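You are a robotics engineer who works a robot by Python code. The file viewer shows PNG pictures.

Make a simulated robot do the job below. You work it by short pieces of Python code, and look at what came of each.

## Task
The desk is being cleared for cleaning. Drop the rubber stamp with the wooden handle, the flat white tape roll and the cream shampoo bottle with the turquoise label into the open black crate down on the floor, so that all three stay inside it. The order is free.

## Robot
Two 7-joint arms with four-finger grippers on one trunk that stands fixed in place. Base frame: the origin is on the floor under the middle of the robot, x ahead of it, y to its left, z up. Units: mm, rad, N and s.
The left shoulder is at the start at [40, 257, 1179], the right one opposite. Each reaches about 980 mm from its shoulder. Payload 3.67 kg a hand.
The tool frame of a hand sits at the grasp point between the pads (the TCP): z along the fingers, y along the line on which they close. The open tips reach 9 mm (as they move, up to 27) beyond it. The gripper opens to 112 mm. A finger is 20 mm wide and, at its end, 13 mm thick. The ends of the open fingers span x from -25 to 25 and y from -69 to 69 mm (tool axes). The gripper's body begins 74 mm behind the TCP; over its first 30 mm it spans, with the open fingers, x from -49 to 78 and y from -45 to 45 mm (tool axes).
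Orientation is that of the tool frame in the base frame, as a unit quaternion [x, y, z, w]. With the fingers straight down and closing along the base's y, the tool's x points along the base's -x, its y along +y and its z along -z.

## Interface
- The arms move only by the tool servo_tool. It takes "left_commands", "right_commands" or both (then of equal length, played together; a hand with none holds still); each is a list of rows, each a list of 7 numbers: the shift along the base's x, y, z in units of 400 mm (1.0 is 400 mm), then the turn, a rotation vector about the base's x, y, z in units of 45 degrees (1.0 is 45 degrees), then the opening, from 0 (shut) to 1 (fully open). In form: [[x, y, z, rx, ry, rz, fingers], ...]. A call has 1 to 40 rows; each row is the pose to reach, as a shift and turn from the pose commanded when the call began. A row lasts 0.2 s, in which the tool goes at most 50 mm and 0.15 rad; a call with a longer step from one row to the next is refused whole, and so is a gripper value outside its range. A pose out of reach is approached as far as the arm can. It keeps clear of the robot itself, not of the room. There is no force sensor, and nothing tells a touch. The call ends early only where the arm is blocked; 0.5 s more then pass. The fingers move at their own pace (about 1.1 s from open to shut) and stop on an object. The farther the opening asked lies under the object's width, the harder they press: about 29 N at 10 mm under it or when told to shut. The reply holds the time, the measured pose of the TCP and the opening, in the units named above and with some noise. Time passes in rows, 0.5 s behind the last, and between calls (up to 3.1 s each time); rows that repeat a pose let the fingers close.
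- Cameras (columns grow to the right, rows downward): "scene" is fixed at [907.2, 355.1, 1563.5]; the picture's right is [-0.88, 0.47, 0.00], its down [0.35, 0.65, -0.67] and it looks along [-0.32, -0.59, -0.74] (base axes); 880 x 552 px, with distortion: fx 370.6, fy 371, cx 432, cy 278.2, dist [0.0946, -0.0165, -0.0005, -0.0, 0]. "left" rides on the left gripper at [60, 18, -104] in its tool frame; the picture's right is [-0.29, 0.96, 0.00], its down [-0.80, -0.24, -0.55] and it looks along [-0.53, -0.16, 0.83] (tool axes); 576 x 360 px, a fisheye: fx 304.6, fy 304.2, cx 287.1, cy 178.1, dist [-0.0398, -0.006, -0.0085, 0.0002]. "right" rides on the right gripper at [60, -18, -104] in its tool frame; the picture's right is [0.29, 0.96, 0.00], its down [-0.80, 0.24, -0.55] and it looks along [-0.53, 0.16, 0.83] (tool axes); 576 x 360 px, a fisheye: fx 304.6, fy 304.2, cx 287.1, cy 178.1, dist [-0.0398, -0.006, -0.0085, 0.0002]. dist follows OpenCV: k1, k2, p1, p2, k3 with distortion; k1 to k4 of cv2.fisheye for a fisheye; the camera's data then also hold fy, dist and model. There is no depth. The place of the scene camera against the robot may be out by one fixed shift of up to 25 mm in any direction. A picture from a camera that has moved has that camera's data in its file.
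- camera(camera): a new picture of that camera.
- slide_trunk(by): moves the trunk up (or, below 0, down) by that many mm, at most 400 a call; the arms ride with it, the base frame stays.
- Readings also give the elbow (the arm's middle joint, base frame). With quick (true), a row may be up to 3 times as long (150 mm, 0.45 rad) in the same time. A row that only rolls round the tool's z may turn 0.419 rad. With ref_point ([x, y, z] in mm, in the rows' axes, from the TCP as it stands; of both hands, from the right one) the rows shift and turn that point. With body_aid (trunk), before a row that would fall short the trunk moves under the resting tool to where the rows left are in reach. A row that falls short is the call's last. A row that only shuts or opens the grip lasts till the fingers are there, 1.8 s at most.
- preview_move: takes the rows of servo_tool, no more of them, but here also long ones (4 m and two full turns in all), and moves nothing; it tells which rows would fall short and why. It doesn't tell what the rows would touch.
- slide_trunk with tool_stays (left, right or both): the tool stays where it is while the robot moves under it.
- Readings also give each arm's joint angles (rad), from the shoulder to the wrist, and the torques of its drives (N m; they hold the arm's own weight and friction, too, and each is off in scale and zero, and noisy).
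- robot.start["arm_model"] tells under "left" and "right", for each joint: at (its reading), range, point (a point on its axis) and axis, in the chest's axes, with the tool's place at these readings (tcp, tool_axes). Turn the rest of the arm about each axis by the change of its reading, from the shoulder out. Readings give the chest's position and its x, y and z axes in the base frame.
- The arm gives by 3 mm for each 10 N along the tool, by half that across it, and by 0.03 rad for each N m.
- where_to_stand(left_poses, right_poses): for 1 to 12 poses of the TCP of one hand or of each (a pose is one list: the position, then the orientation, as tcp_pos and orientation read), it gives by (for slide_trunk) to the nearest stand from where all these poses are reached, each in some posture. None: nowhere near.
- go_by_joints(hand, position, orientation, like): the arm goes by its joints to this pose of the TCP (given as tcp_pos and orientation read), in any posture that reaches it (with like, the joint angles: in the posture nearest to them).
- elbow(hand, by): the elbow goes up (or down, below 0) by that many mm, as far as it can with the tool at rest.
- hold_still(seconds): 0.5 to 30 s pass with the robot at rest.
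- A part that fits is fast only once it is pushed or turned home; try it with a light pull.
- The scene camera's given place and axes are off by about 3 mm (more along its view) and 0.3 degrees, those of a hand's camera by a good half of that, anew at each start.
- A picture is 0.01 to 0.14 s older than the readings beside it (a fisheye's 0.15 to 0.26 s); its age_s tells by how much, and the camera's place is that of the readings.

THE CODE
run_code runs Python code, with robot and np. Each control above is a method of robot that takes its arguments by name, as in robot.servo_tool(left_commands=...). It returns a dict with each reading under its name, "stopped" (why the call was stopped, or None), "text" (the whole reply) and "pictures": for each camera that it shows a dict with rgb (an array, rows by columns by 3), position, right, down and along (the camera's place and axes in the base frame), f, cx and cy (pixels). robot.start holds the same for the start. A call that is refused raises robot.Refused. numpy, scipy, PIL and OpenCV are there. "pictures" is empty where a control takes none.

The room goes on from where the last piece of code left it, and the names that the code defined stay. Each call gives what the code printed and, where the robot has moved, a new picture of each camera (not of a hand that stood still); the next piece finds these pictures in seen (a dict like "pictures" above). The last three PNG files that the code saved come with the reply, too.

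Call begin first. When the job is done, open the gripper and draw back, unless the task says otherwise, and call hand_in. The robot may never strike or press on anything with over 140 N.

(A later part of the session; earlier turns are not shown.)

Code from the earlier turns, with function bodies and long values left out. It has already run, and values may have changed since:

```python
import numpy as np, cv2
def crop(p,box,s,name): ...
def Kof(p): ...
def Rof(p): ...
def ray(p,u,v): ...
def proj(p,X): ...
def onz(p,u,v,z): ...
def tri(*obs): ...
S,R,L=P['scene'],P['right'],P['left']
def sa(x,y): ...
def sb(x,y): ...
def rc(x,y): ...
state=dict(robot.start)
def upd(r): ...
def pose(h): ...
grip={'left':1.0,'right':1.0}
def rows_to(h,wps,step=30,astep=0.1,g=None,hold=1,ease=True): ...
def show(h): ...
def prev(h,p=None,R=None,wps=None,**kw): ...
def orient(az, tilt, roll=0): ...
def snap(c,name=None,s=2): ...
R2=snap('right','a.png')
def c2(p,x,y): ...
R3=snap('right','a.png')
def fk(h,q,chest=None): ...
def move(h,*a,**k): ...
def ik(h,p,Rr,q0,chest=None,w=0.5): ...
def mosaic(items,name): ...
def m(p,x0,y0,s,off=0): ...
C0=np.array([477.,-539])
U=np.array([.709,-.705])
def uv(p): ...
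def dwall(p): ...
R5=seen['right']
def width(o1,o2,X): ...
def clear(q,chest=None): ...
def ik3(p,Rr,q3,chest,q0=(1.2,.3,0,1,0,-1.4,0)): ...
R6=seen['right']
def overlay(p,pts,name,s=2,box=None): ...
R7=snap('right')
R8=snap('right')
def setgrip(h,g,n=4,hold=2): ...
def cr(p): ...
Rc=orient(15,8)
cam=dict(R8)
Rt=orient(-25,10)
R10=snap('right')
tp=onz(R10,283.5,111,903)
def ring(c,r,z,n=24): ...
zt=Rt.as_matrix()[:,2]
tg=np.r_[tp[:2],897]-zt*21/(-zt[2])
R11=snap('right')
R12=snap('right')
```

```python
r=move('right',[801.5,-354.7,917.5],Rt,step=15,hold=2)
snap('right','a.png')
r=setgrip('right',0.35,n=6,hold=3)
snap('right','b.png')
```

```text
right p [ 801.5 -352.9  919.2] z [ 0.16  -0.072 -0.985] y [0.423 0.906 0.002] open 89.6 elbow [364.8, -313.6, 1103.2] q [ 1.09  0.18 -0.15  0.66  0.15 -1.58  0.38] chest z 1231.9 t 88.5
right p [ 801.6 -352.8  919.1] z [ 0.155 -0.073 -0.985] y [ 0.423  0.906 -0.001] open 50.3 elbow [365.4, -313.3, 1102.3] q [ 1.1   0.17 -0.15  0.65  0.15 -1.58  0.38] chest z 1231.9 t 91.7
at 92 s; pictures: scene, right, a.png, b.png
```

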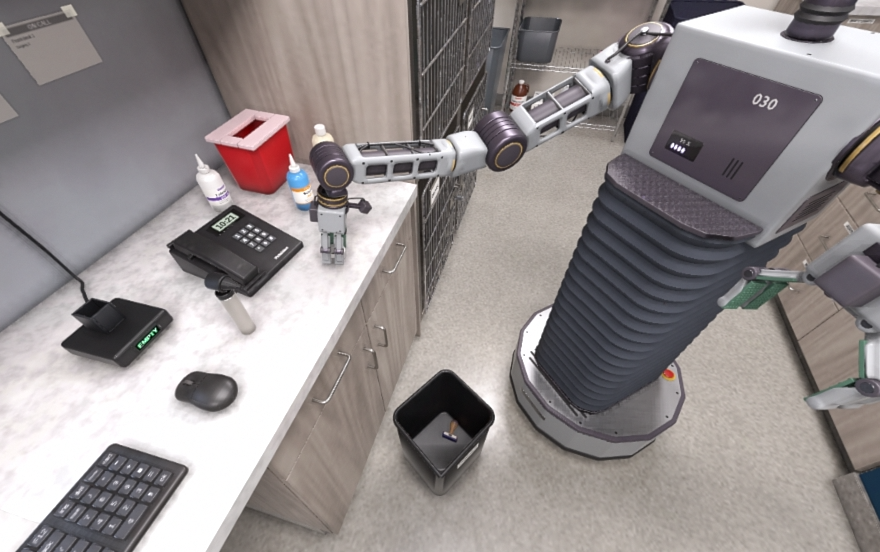

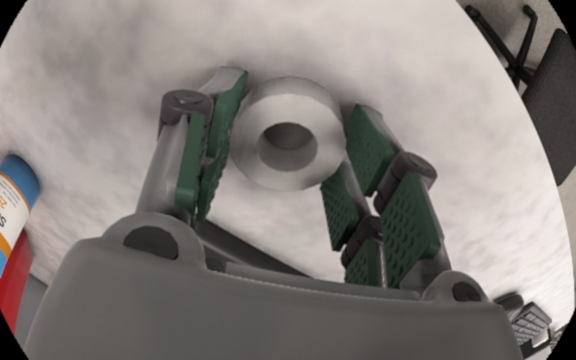

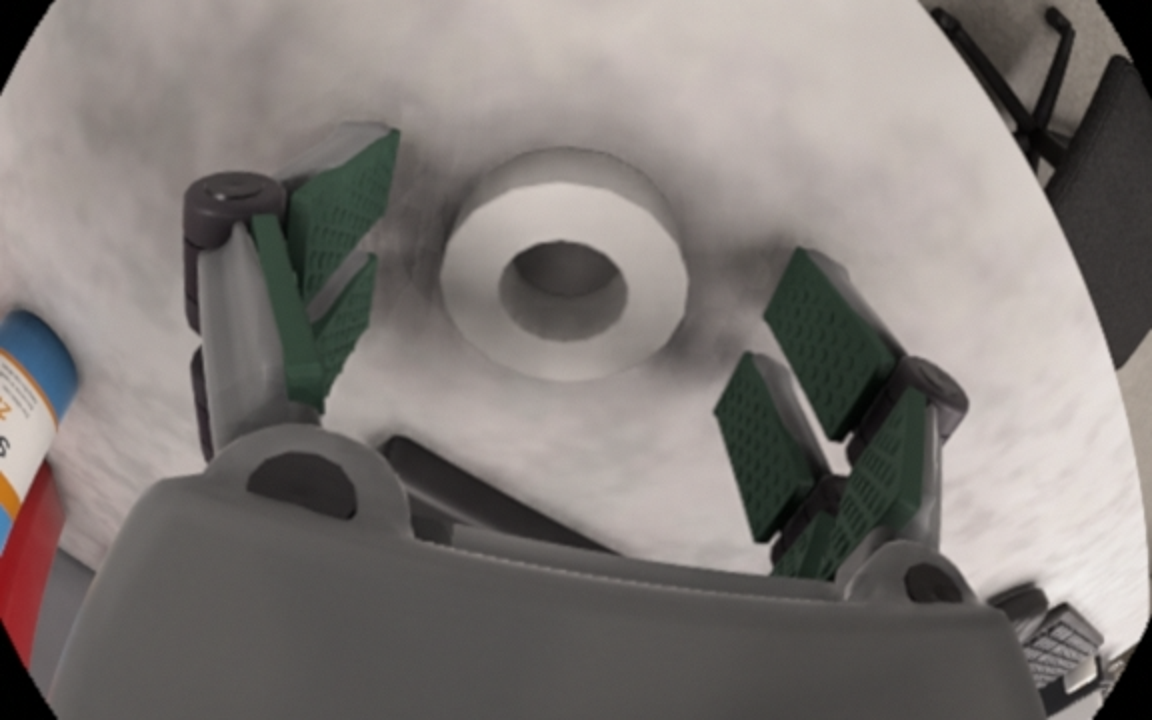

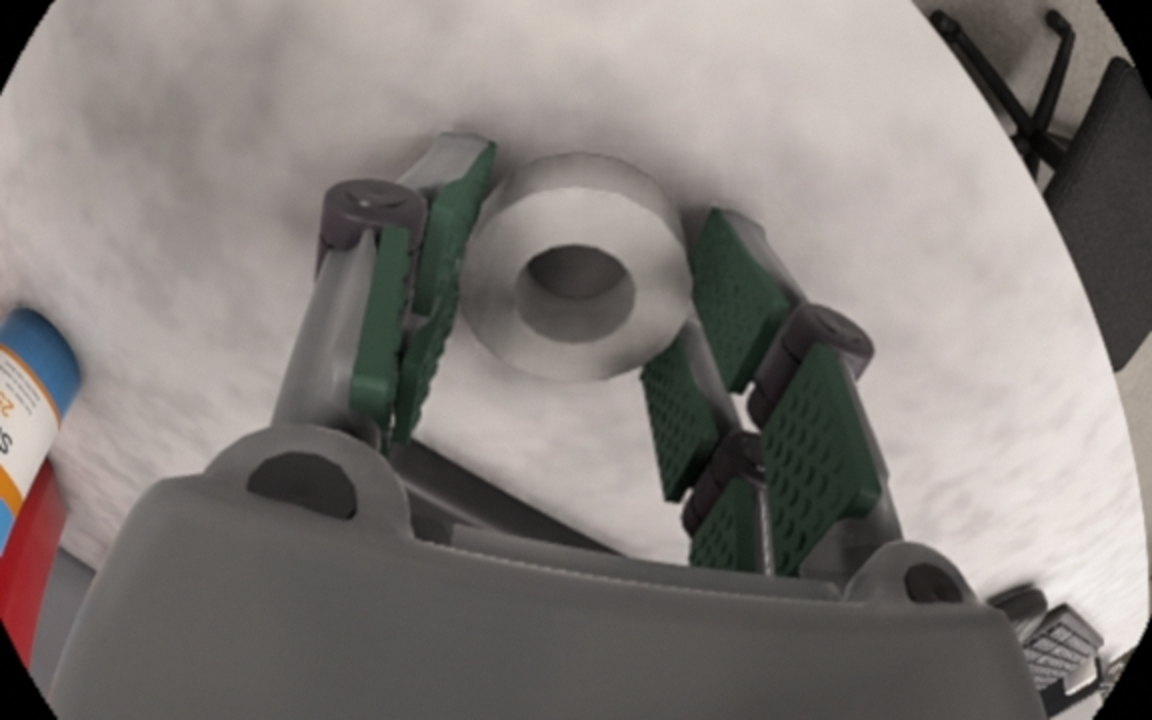

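```python
p,Rr=pose('right')
r=move('right',p+[-8,4,45],Rr,step=15,hold=3)
snap('right','a.png')
crop(snap('scene'),(280,160,400,290),6,'b.png')
```

```text
right p [ 791.9 -351.5  963.9] z [ 0.156 -0.071 -0.985] y [0.423 0.906 0.001] open 39.9 elbow [364.2, -315.1, 1102.1] q [ 1.09  0.18 -0.14  0.79  0.15 -1.7   0.39] chest z 1231.9 t 93.6
at 94 s; pictures: scene, right, a.png, b.png
```

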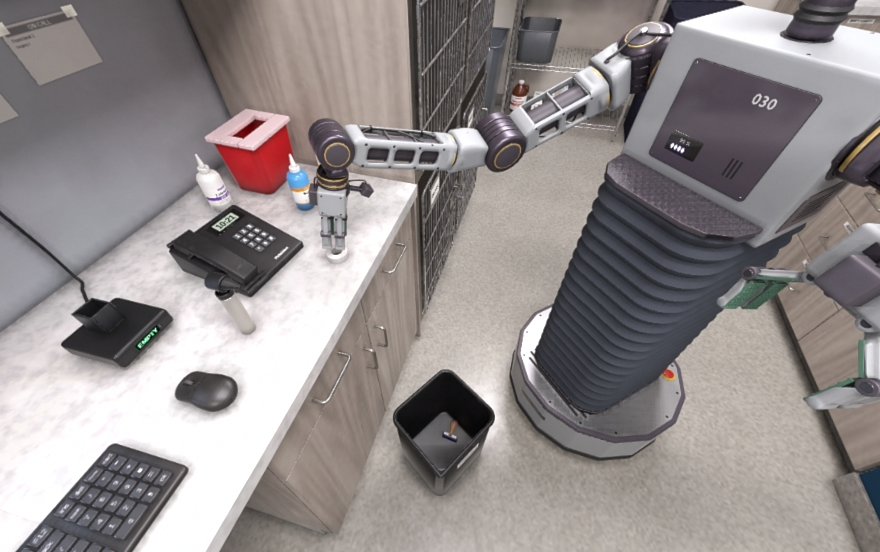

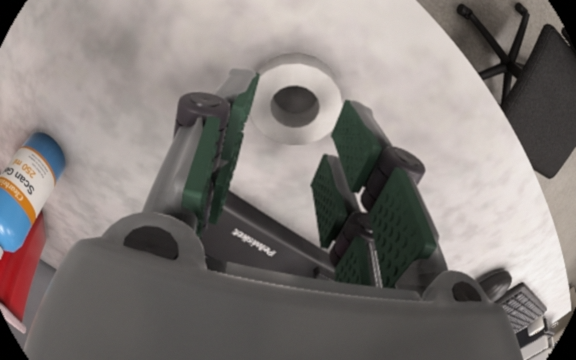

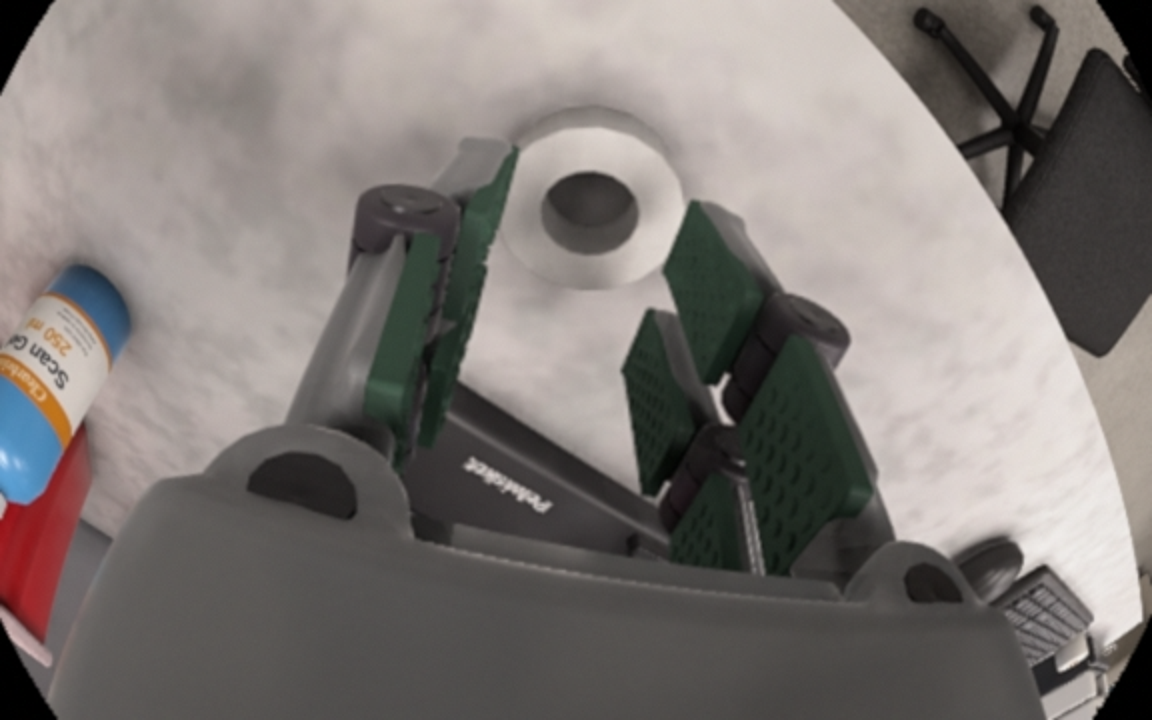

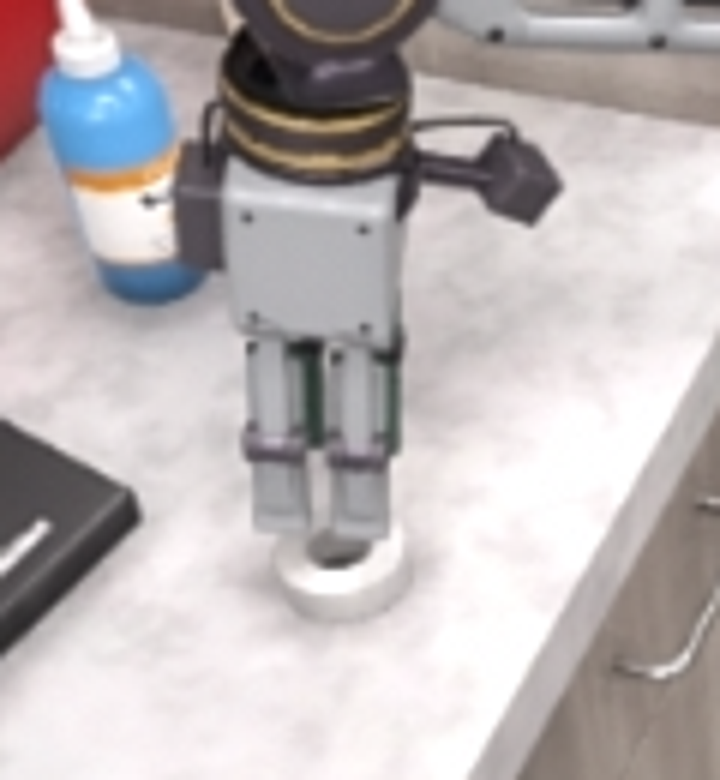

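```python
R13=snap('right')
tp=onz(R13,294.7,105.5,903);print(tp)
overlay(R13,np.r_[ring(tp,27.5,903),ring(tp,27.5,885)],'b.png',6,(220,35,370,165))
r=setgrip('right',0.62,n=2,hold=2)
tg=np.r_[tp[:2],897]-zt*21/(-zt[2]); print(tg)
r=move('right',tg+[-1,0.5,8],Rt,step=15,hold=2)
print(state['right_joint torques'])
snap('right','a.png')
```

```text
[ 800.407 -350.787  903.   ]
right p [ 791.5 -351.3  964.2] z [ 0.154 -0.071 -0.986] y [0.425 0.905 0.001] open 69.1 elbow [364.2, -315.1, 1102.1] q [ 1.09  0.18 -0.14  0.79  0.15 -1.71  0.39] chest z 1231.9 t 95.0
[ 797.051 -349.222  918.   ]
right p [ 797.6 -346.1  924.9] z [ 0.159 -0.076 -0.984] y [ 0.422  0.907 -0.002] open 69.1 elbow [361.4, -308.5, 1092.7] q [ 1.07  0.17 -0.15  0.72  0.14 -1.62  0.4 ] chest z 1231.9 t 96.3
[25.96, 3.52, -0.6, 10.18, -0.12, 0.06, -0.03]
at 96 s; pictures: scene, right, b.png, a.png
```

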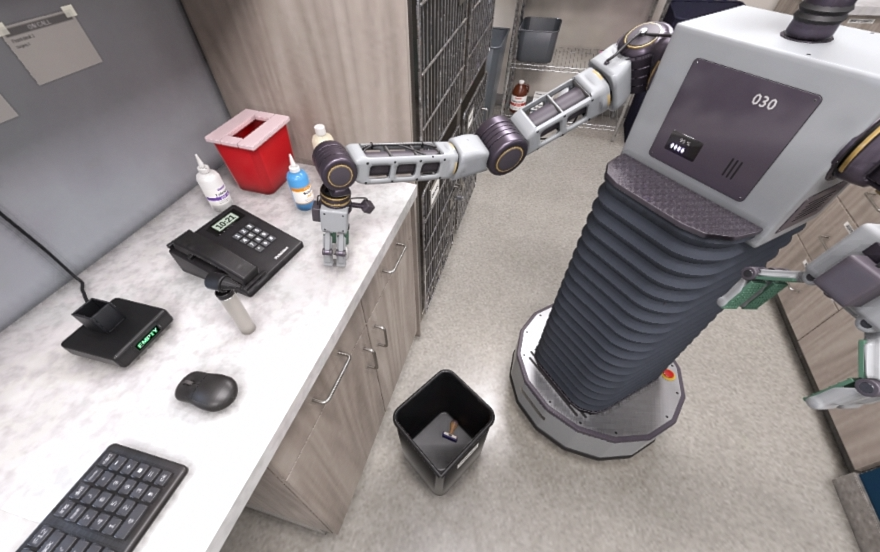

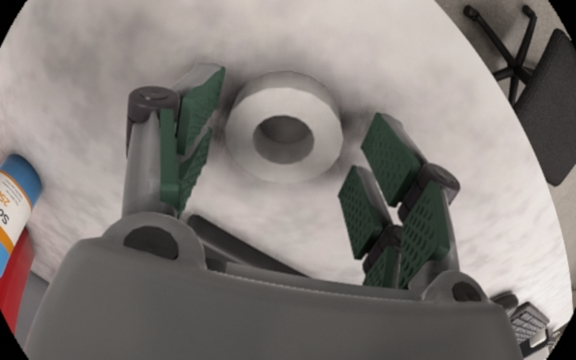

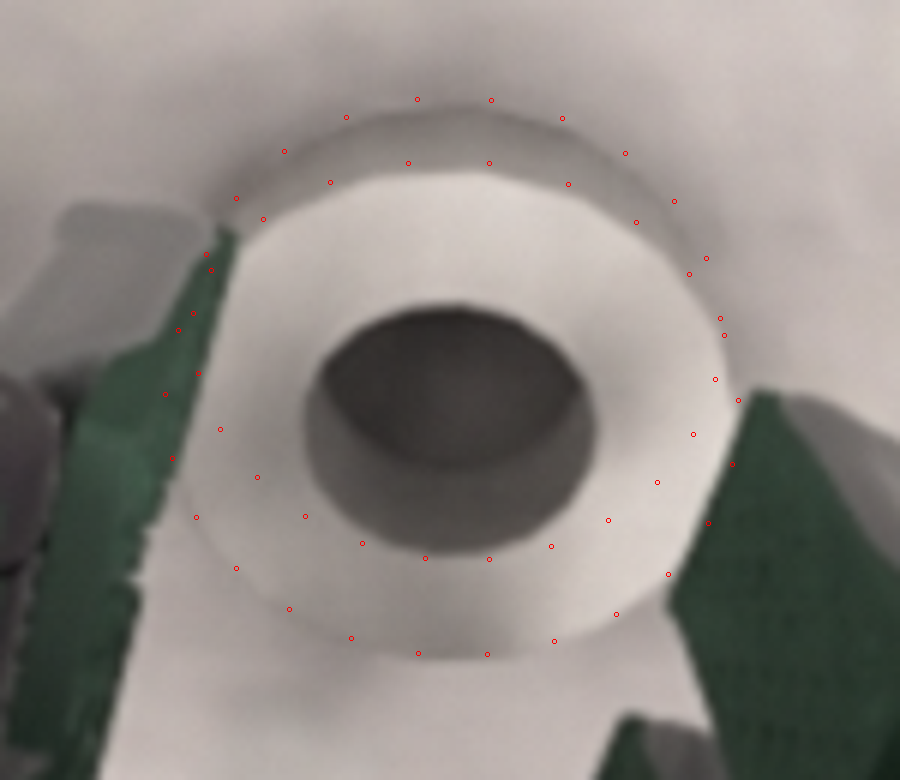

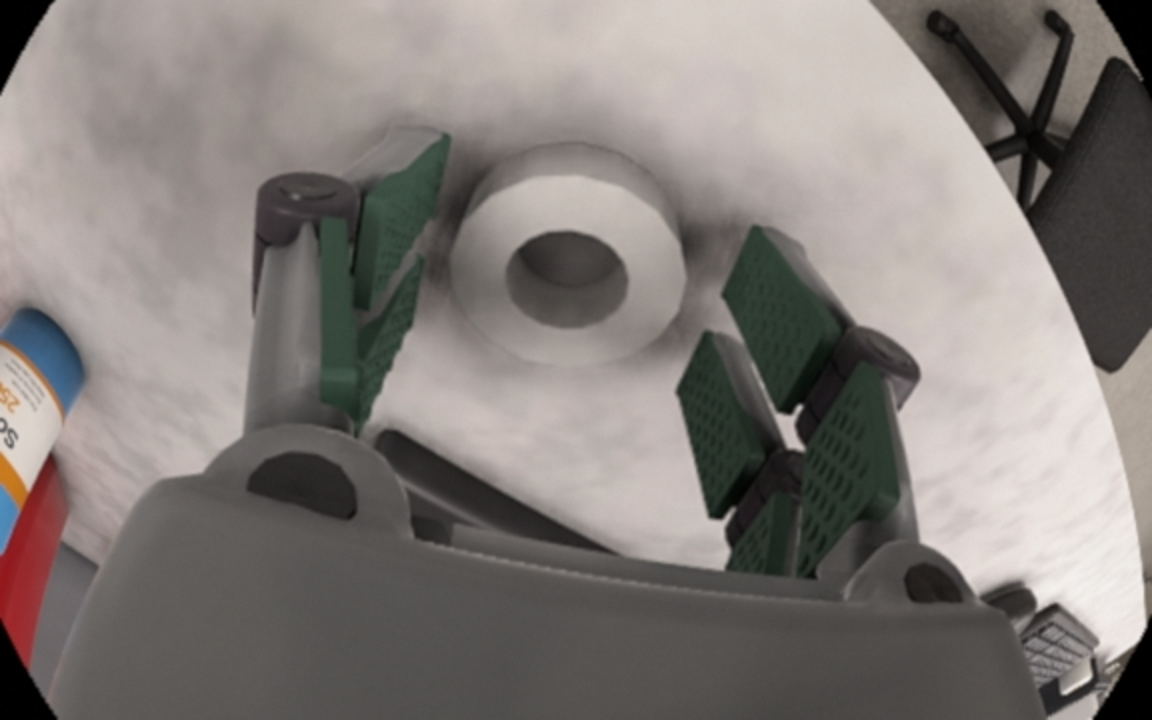

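```python
def rel(h,d,n=1,hold=1,g=None):
    if g is not None: grip[h]=g
    rows=[[float(x) for x in np.array(d)*(i+1)/n/400]+[0,0,0,grip[h]] for i in range(n)]; rows+=[rows[-1]]*hold
    r=upd(robot.servo_tool(**{h+'_commands':rows}))
    if r['stopped']: print('STOP',r['stopped'])
    return r
rel('right',[-0.5,-1.5,-2]); t0=np.array(state['right_joint torques']); print(state['right_tcp_pos'],t0)
for i in range(8):
    rel('right',[0,0,-2]); t=np.array(state['right_joint torques']); print(i,state['right_tcp_pos'],t,state['right_opening'])
    if t0[0]-t[0]>4 or t0[3]-t[3]>2.2: break
snap('right','a.png')
```

```text
[796.5, -348.8, 922.8] [26.14  3.5  -0.39 10.33 -0.1   0.29 -0.09]
0 [797.4, -348.1, 920.5] [26.35  2.7  -0.85 10.22 -0.11  0.21 -0.02] 69.1
1 [798.2, -349.4, 918.6] [25.93  3.54 -0.39  9.85 -0.14  0.22 -0.08] 69.1
2 [797.2, -349.1, 918.3] [24.9   3.09 -0.38  9.75  0.02 -0.22 -0.04] 69.5
3 [797.3, -349.0, 918.1] [24.54  1.82 -0.85  8.86 -0.06  0.4  -0.08] 69.5
4 [797.2, -348.9, 918.1] [21.17  2.5  -0.89  7.61  0.11 -0.42 -0.03] 69.5
at 100 s; pictures: scene, right, a.png
```

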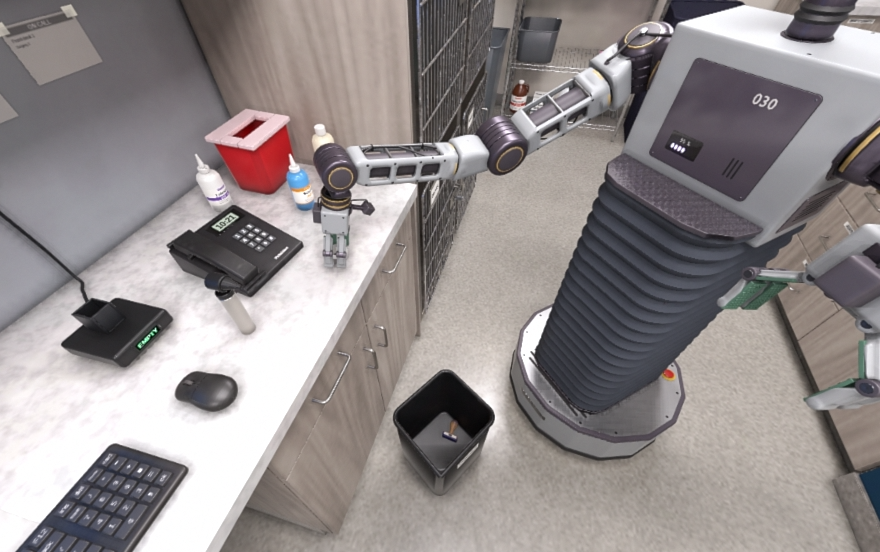

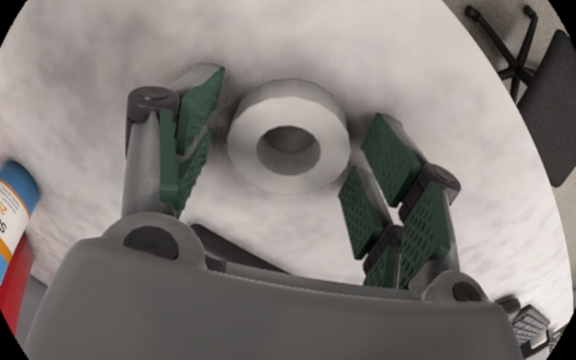

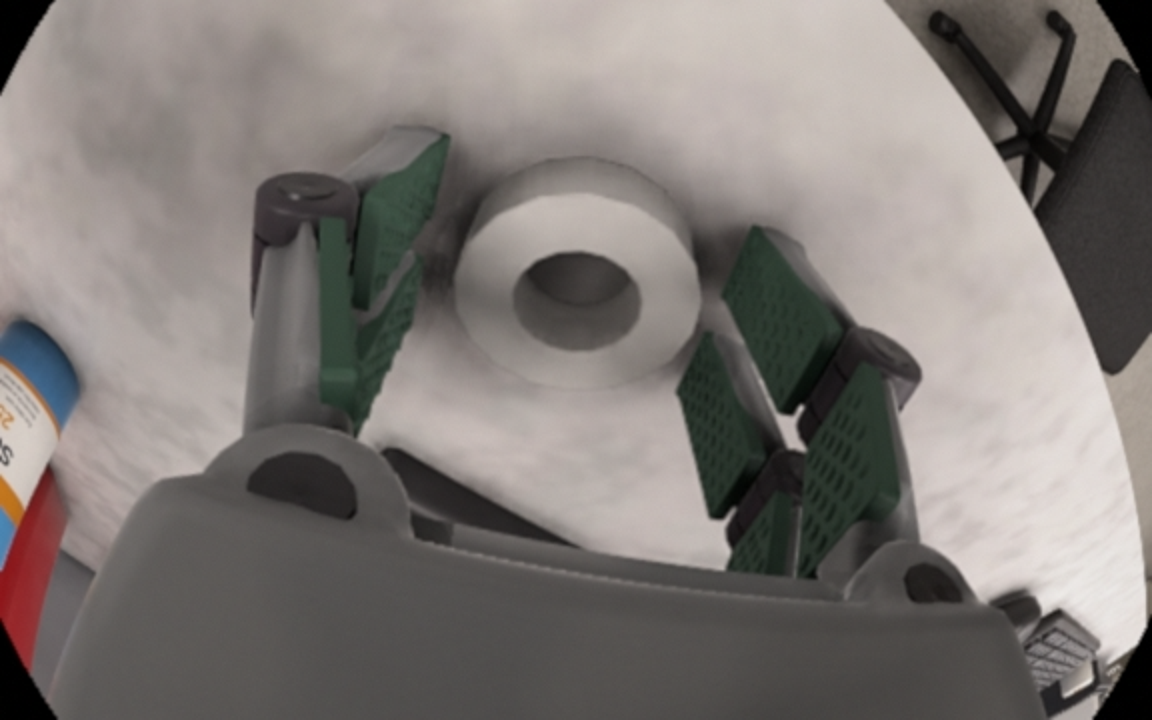

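```python
rel('right',[0,0,7.5],n=2); print(state['right_tcp_pos'],state['right_joint torques'])
r=setgrip('right',48/112,n=5,hold=3); print(state['right_joint torques'])
A=[snap('right')]
rel('right',[0,0,6],n=2,hold=1); show('right'); A.append(snap('right'))
rel('right',[0,0,8],n=2,hold=1); show('right'); A.append(snap('right'))
upd(robot.hold_still(seconds=2)); show('right'); A.append(snap('right'))
mosaic([(a,(190,50,400,230),3.5) for a in A[:2]],'a.png');mosaic([(a,(190,50,400,230),3.5) for a in A[2:]],'b.png')
```

```text
[797.5, -349.9, 921.8] [26.0, 3.66, -0.49, 10.56, -0.17, 0.13, -0.01]
right p [ 798.  -348.7  920.7] z [ 0.158 -0.07  -0.985] y [0.423 0.906 0.004] open 51.5 elbow [358.7, -313.2, 1096.7] q [ 1.07  0.17 -0.14  0.7   0.15 -1.6   0.39] chest z 1231.7 t 103.0
[25.02, 2.5, -0.72, 9.39, -0.01, 0.02, 0.01]
right p [ 796.5 -348.8  925.6] z [ 0.158 -0.068 -0.985] y [0.423 0.906 0.006] open 51.5 elbow [359.1, -313.4, 1093.1] q [ 1.07  0.17 -0.14  0.72  0.15 -1.62  0.39] chest z 1231.7 t 103.7
right p [ 798.1 -348.9  934.4] z [ 0.158 -0.07  -0.985] y [0.423 0.906 0.004] open 51.5 elbow [360.1, -312.4, 1099.4] q [ 1.08  0.17 -0.14  0.73  0.15 -1.63  0.39] chest z 1231.7 t 104.7
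right p [ 798.2 -349.   934.3] z [ 0.158 -0.068 -0.985] y [0.423 0.906 0.006] open 51.5 elbow [360.1, -312.4, 1099.4] q [ 1.08  0.17 -0.14  0.73  0.15 -1.63  0.39] chest z 1231.7 t 106.7
at 107 s; pictures: scene, right, a.png, b.png
```

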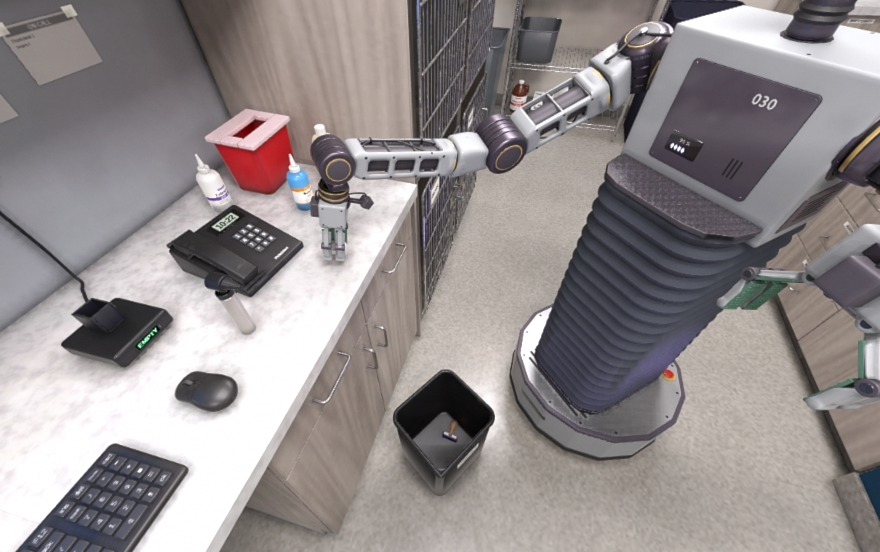

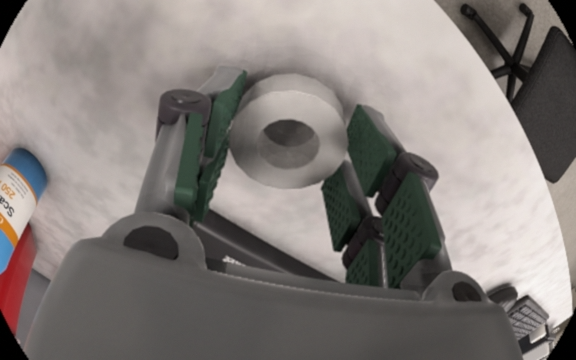

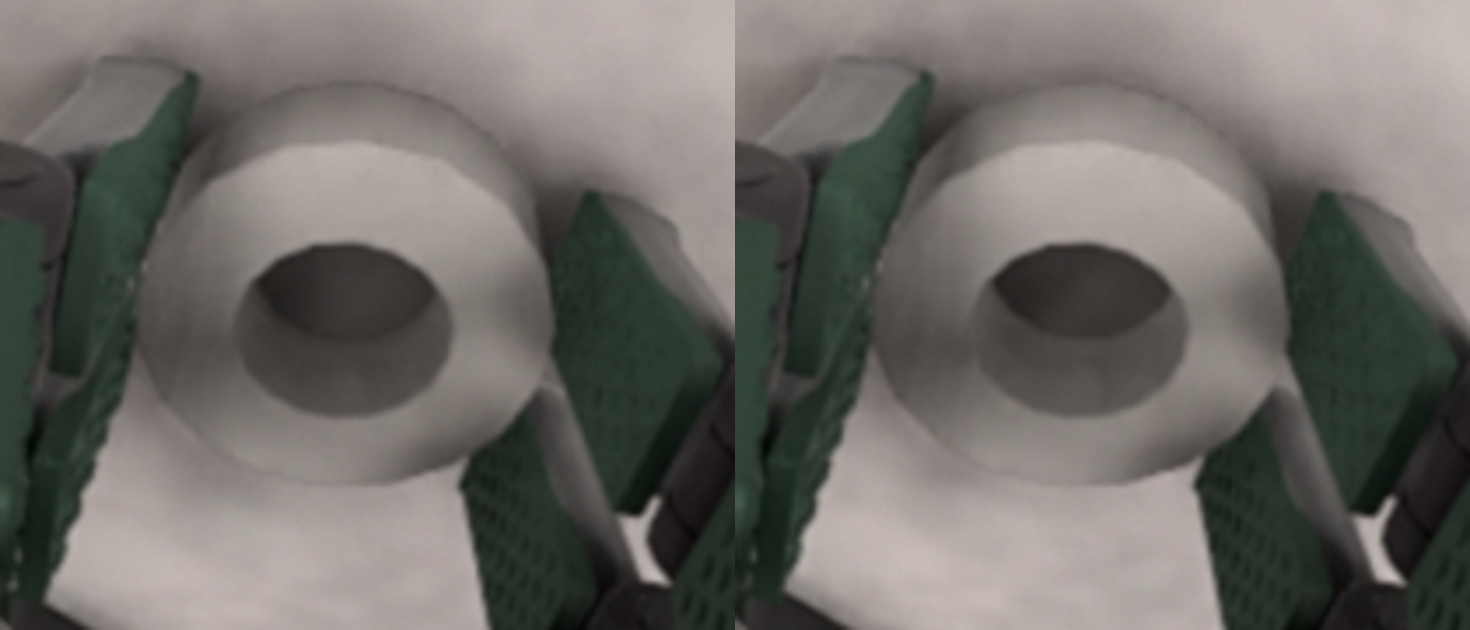

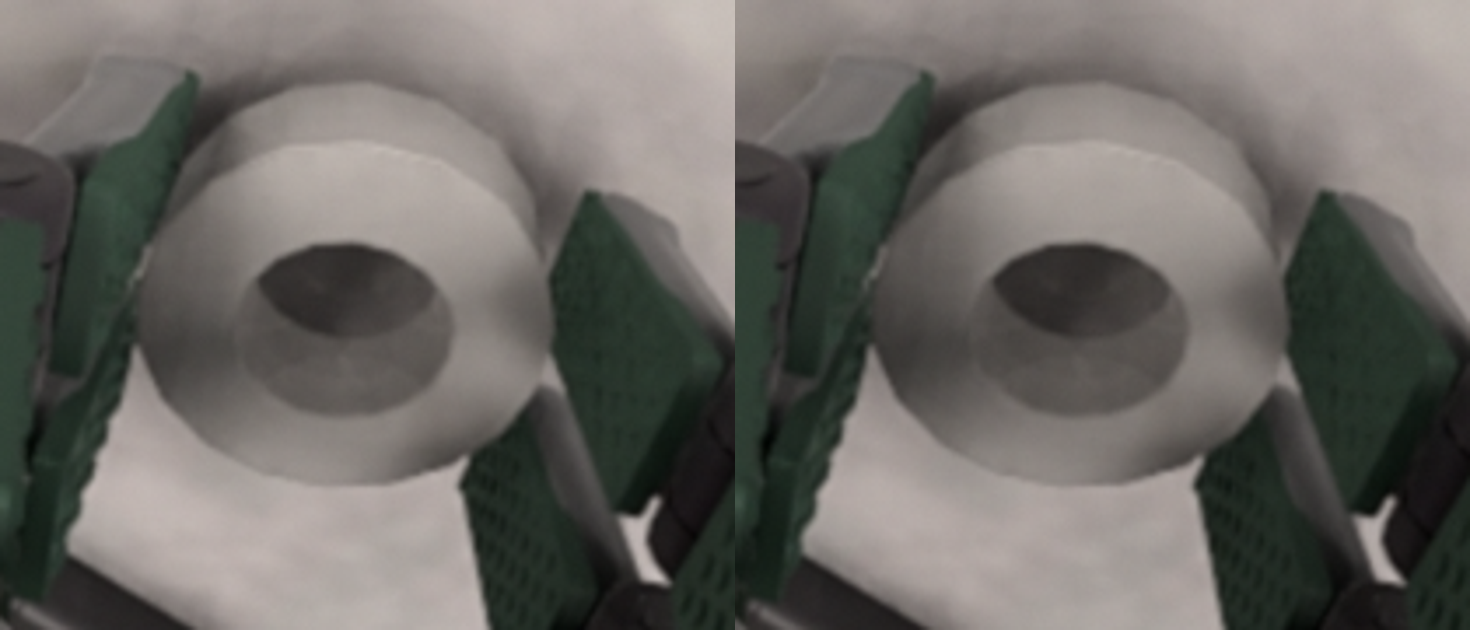

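```python
p,Rr=pose('right')
r=move('right',p+[-10,4,35],Rr,step=10,hold=2)
A=[snap('right')]
upd(robot.hold_still(seconds=4)); show('right'); A.append(snap('right'))
mosaic([(a,(190,50,400,230),3.5) for a in A],'a.png')
```

```text
right p [ 789.2 -345.5  969.1] z [ 0.158 -0.068 -0.985] y [0.423 0.906 0.006] open 51.5 elbow [362.0, -315.8, 1096.3] q [ 1.07  0.18 -0.13  0.84  0.15 -1.73  0.4 ] chest z 1231.7 t 108.4
right p [ 789.2 -345.5  968.9] z [ 0.158 -0.068 -0.985] y [0.423 0.906 0.006] open 51.5 elbow [362.0, -315.8, 1096.3] q [ 1.07  0.18 -0.14  0.84  0.15 -1.73  0.4 ] chest z 1231.7 t 112.4
at 112 s; pictures: scene, right, a.png
```

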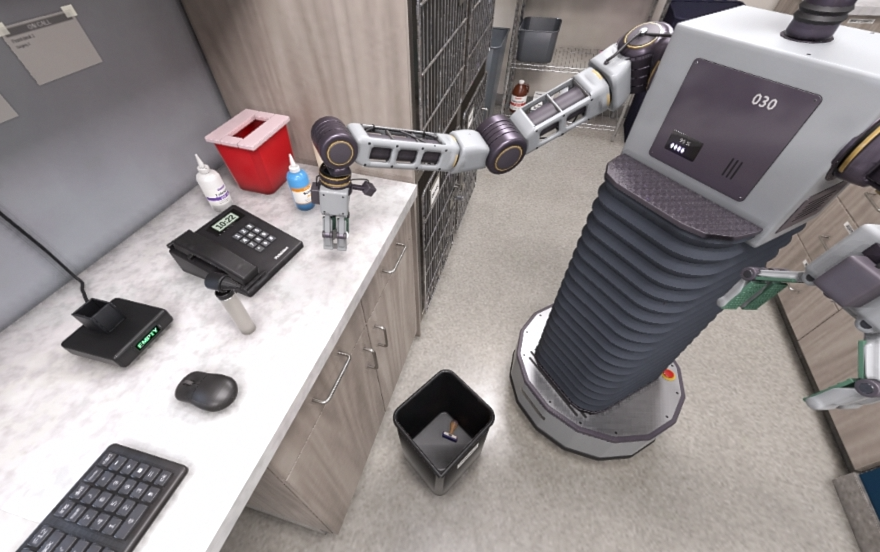

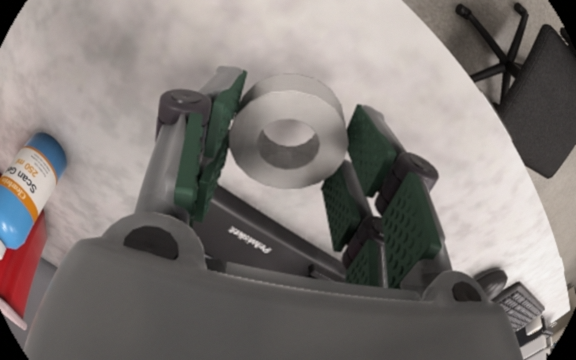

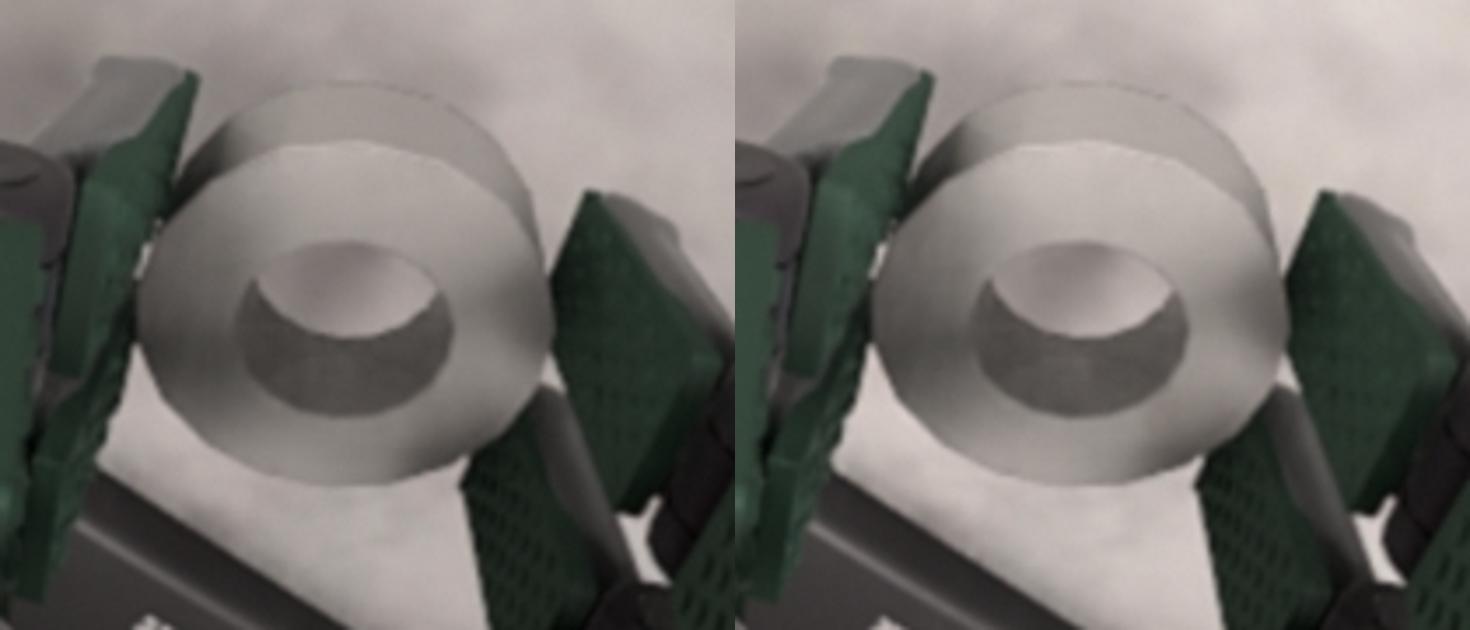

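```python
r=move('right',wps=[([680,-130,955],orient(-5,16)),([635,-62,850],orient(15,10))],step=22)
assert state['right_opening']>50
print(state['trunk travel left (down, up)'])
r=upd(robot.slide_trunk(by=-345)); show('right'); print(r['stopped'], state['trunk travel left (down, up)'])
```

```text
right p [634.  -61.1 849.8] z [ 0.173  0.043 -0.984] y [-0.261  0.965 -0.004] open 51.5 elbow [252.2, -249.5, 953.6] q [ 0.56  0.02 -0.47  1.46  0.23 -1.77  0.22] chest z 1233.3 t 118.5
[-355.0, 159.0]
right p [633.8 -60.7 507.4] z [ 0.175  0.043 -0.984] y [-0.261  0.965 -0.004] open 51.5 elbow [253.9, -247.1, 609.4] q [ 0.56  0.02 -0.47  1.46  0.23 -1.77  0.22] chest z 889.9 t 123.3
None [-10.0, 504.0]
at 123 s; pictures: scene, right, left
```

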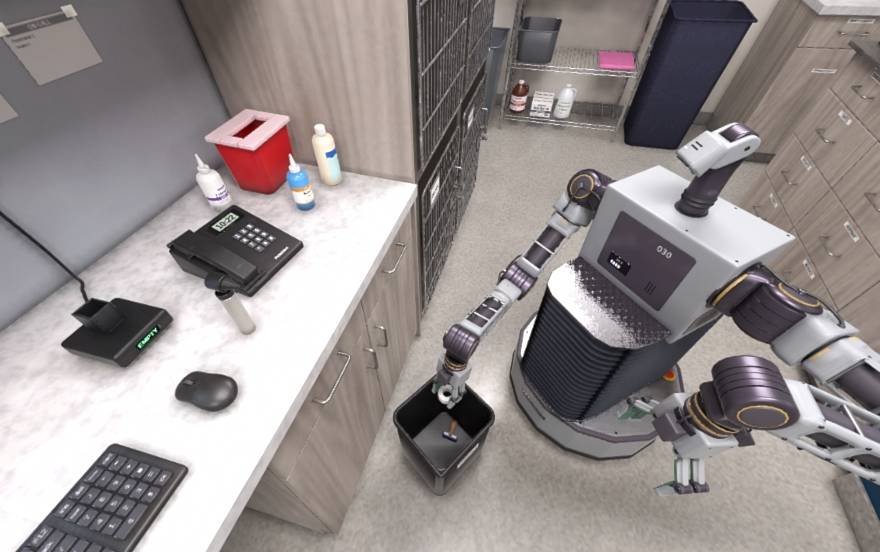

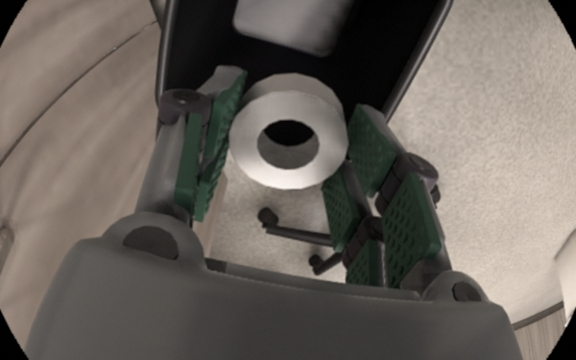

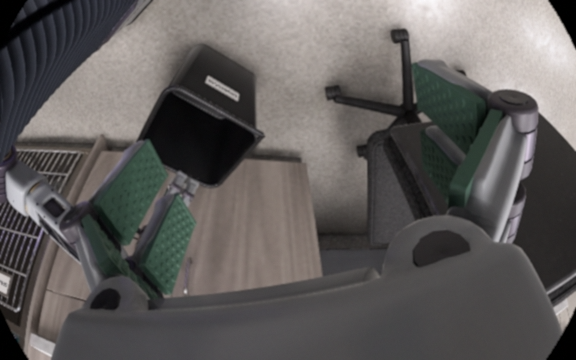

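```python
r=move('right',wps=[([650,-58,400],Rc),([651,-59,252],Rc)])
assert abs(state['right_tcp_pos'][2]-252)<15
r=setgrip('right',0.7,n=3,hold=3)
r=move('right',wps=[([650,-58,400],Rc),([630,-64,480],orient(15,10))])
crop(snap('scene'),(370,300,550,520),4,'a.png')
```

```text
right p [652.2 -59.  249.9] z [ 0.137  0.032 -0.99 ] y [-0.262  0.965 -0.005] open 51.5 elbow [278.4, -195.4, 639.3] q [ 0.68 -0.12 -0.49  0.56  0.2  -1.08  0.13] chest z 889.9 t 126.5
right p [652.  -59.5 249.4] z [ 0.133  0.032 -0.991] y [-0.262  0.965 -0.004] open 78.0 elbow [279.5, -198.5, 640.9] q [ 0.68 -0.13 -0.49  0.55  0.2  -1.08  0.13] chest z 889.9 t 128.6
right p [629.6 -64.5 483. ] z [ 0.167  0.048 -0.985] y [-0.253  0.967  0.004] open 78.0 elbow [242.9, -250.4, 599.7] q [ 0.53  0.03 -0.47  1.44  0.23 -1.73  0.22] chest z 889.4 t 131.5
at 131 s; pictures: scene, right, a.png
```

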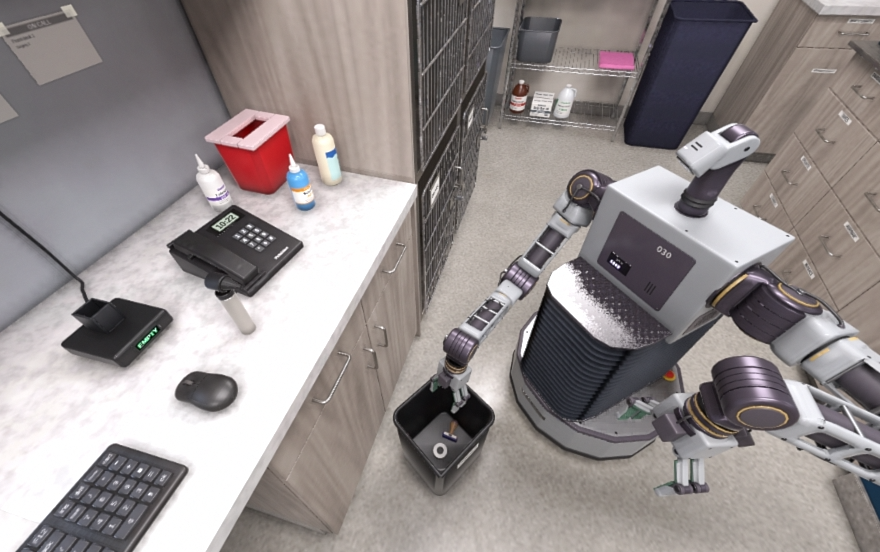

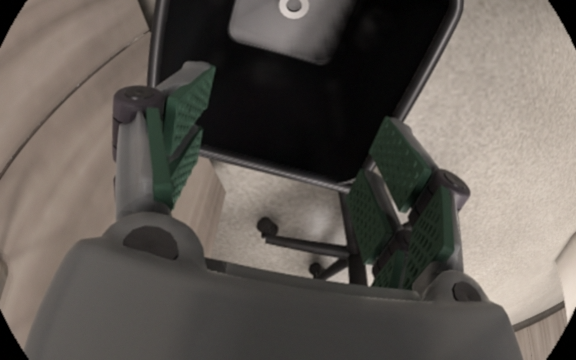

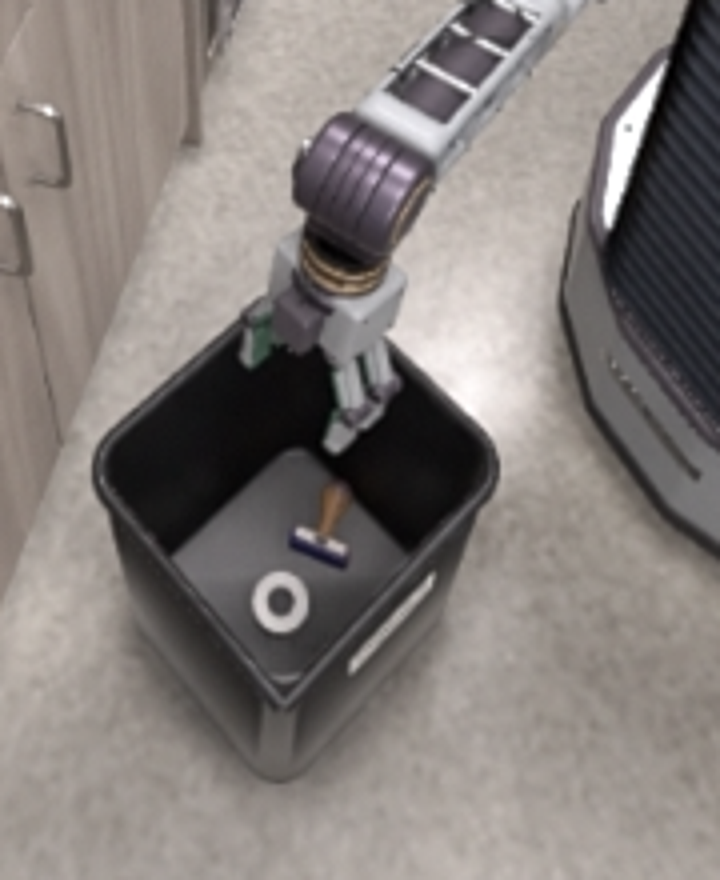

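```python
r=upd(robot.slide_trunk(by=340)); show('right')
Rb=orient(-90,50); zb=Rb.as_matrix()[:,2]
prev('right',wps=[([690,-170,1020],orient(-25,28)),([705,-400,1110],Rb),([701,-560,1090],Rb),([701,-660,1000],Rb)],step=45,astep=0.14)
r=move('right',wps=[([690,-170,1020],orient(-25,28)),([705,-400,1110],Rb)],g=0.7,step=35)
print(clear(state['right_joint angles']))
```

```text
right p [629.6 -62.8 818.2] z [ 0.165  0.047 -0.985] y [-0.253  0.967  0.004] open 78.0 elbow [244.6, -251.9, 941.3] q [ 0.53  0.02 -0.47  1.44  0.23 -1.74  0.22] chest z 1225.0 t 136.2
33 every row is in reach
right p [ 706.9 -400.3 1113.2] z [-0.001 -0.767 -0.641] y [ 1.     0.001 -0.002] open 78.0 elbow [349.9, -255.8, 1062.8] q [ 0.99  0.01 -0.07  1.17 -0.91 -1.99  1.14] chest z 1227.5 t 142.7
{'upper': 297, 'fore': 281, 'wrist': 382, 'elbow': [353.0, -253.0, 1063.0]}
at 143 s; pictures: scene, right, left
```

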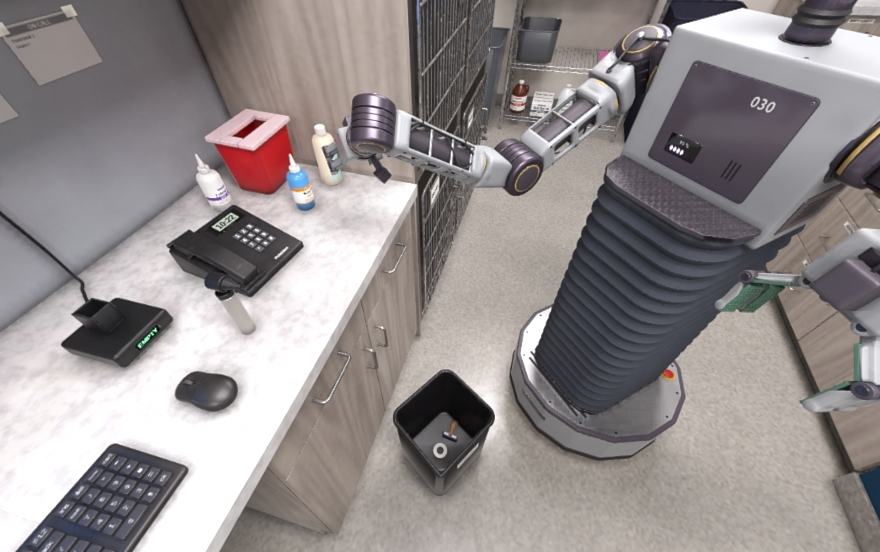

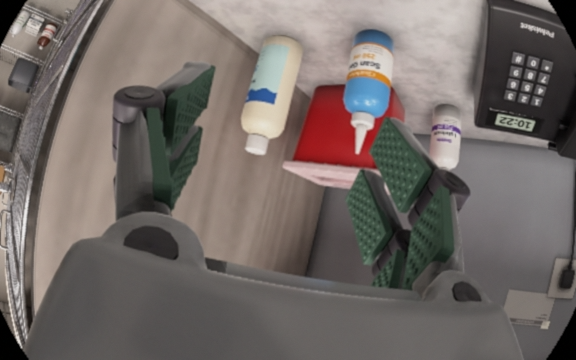

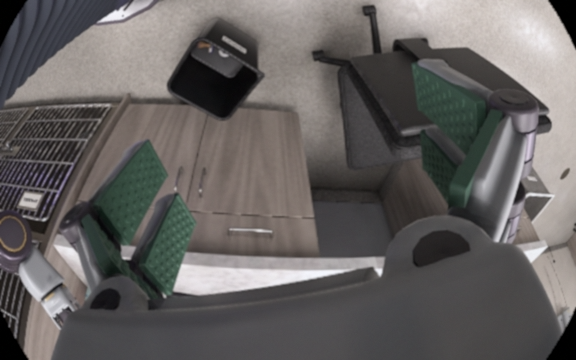

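```python
R14=seen['right']
r=move('right',[701,-500,1085],Rb); print(clear(state['right_joint angles']))
q,e=ik('right',np.array([701,-660,1003]),Rb,state['right_joint angles']);print(q,e,clear(q))
R15=snap('right')
B=np.array([699,-668.])
def bot(B): return np.r_[ring(B,29.5,888),ring(B,29.5,1015),ring(B,14.3,1063,12),np.array([[*(C0+U*s),887] for s in range(0,400,20)])]
overlay(R14,bot(B),'a.png',5,(170,0,400,180));overlay(R15,bot(B),'b.png',5,(170,0,400,200))
```

```text
right p [ 698.8 -500.7 1086.7] z [-0.001 -0.767 -0.641] y [ 1.     0.001 -0.002] open 78.0 elbow [338.2, -278.4, 1045.2] q [ 0.94  0.05  0.12  1.2  -0.97 -1.81  1.04] chest z 1227.5 t 144.6
{'upper': 280, 'fore': 232, 'wrist': 302, 'elbow': [342.0, -276.0, 1046.0]}
[ 0.957  0.256  0.251  0.887 -0.861 -1.493  1.109] 0.0009098931397684556 {'upper': 220, 'fore': 120, 'wrist': 192, 'elbow': [335.0, -351.0, 1060.0]}
at 145 s; pictures: scene, right, a.png, b.png
```

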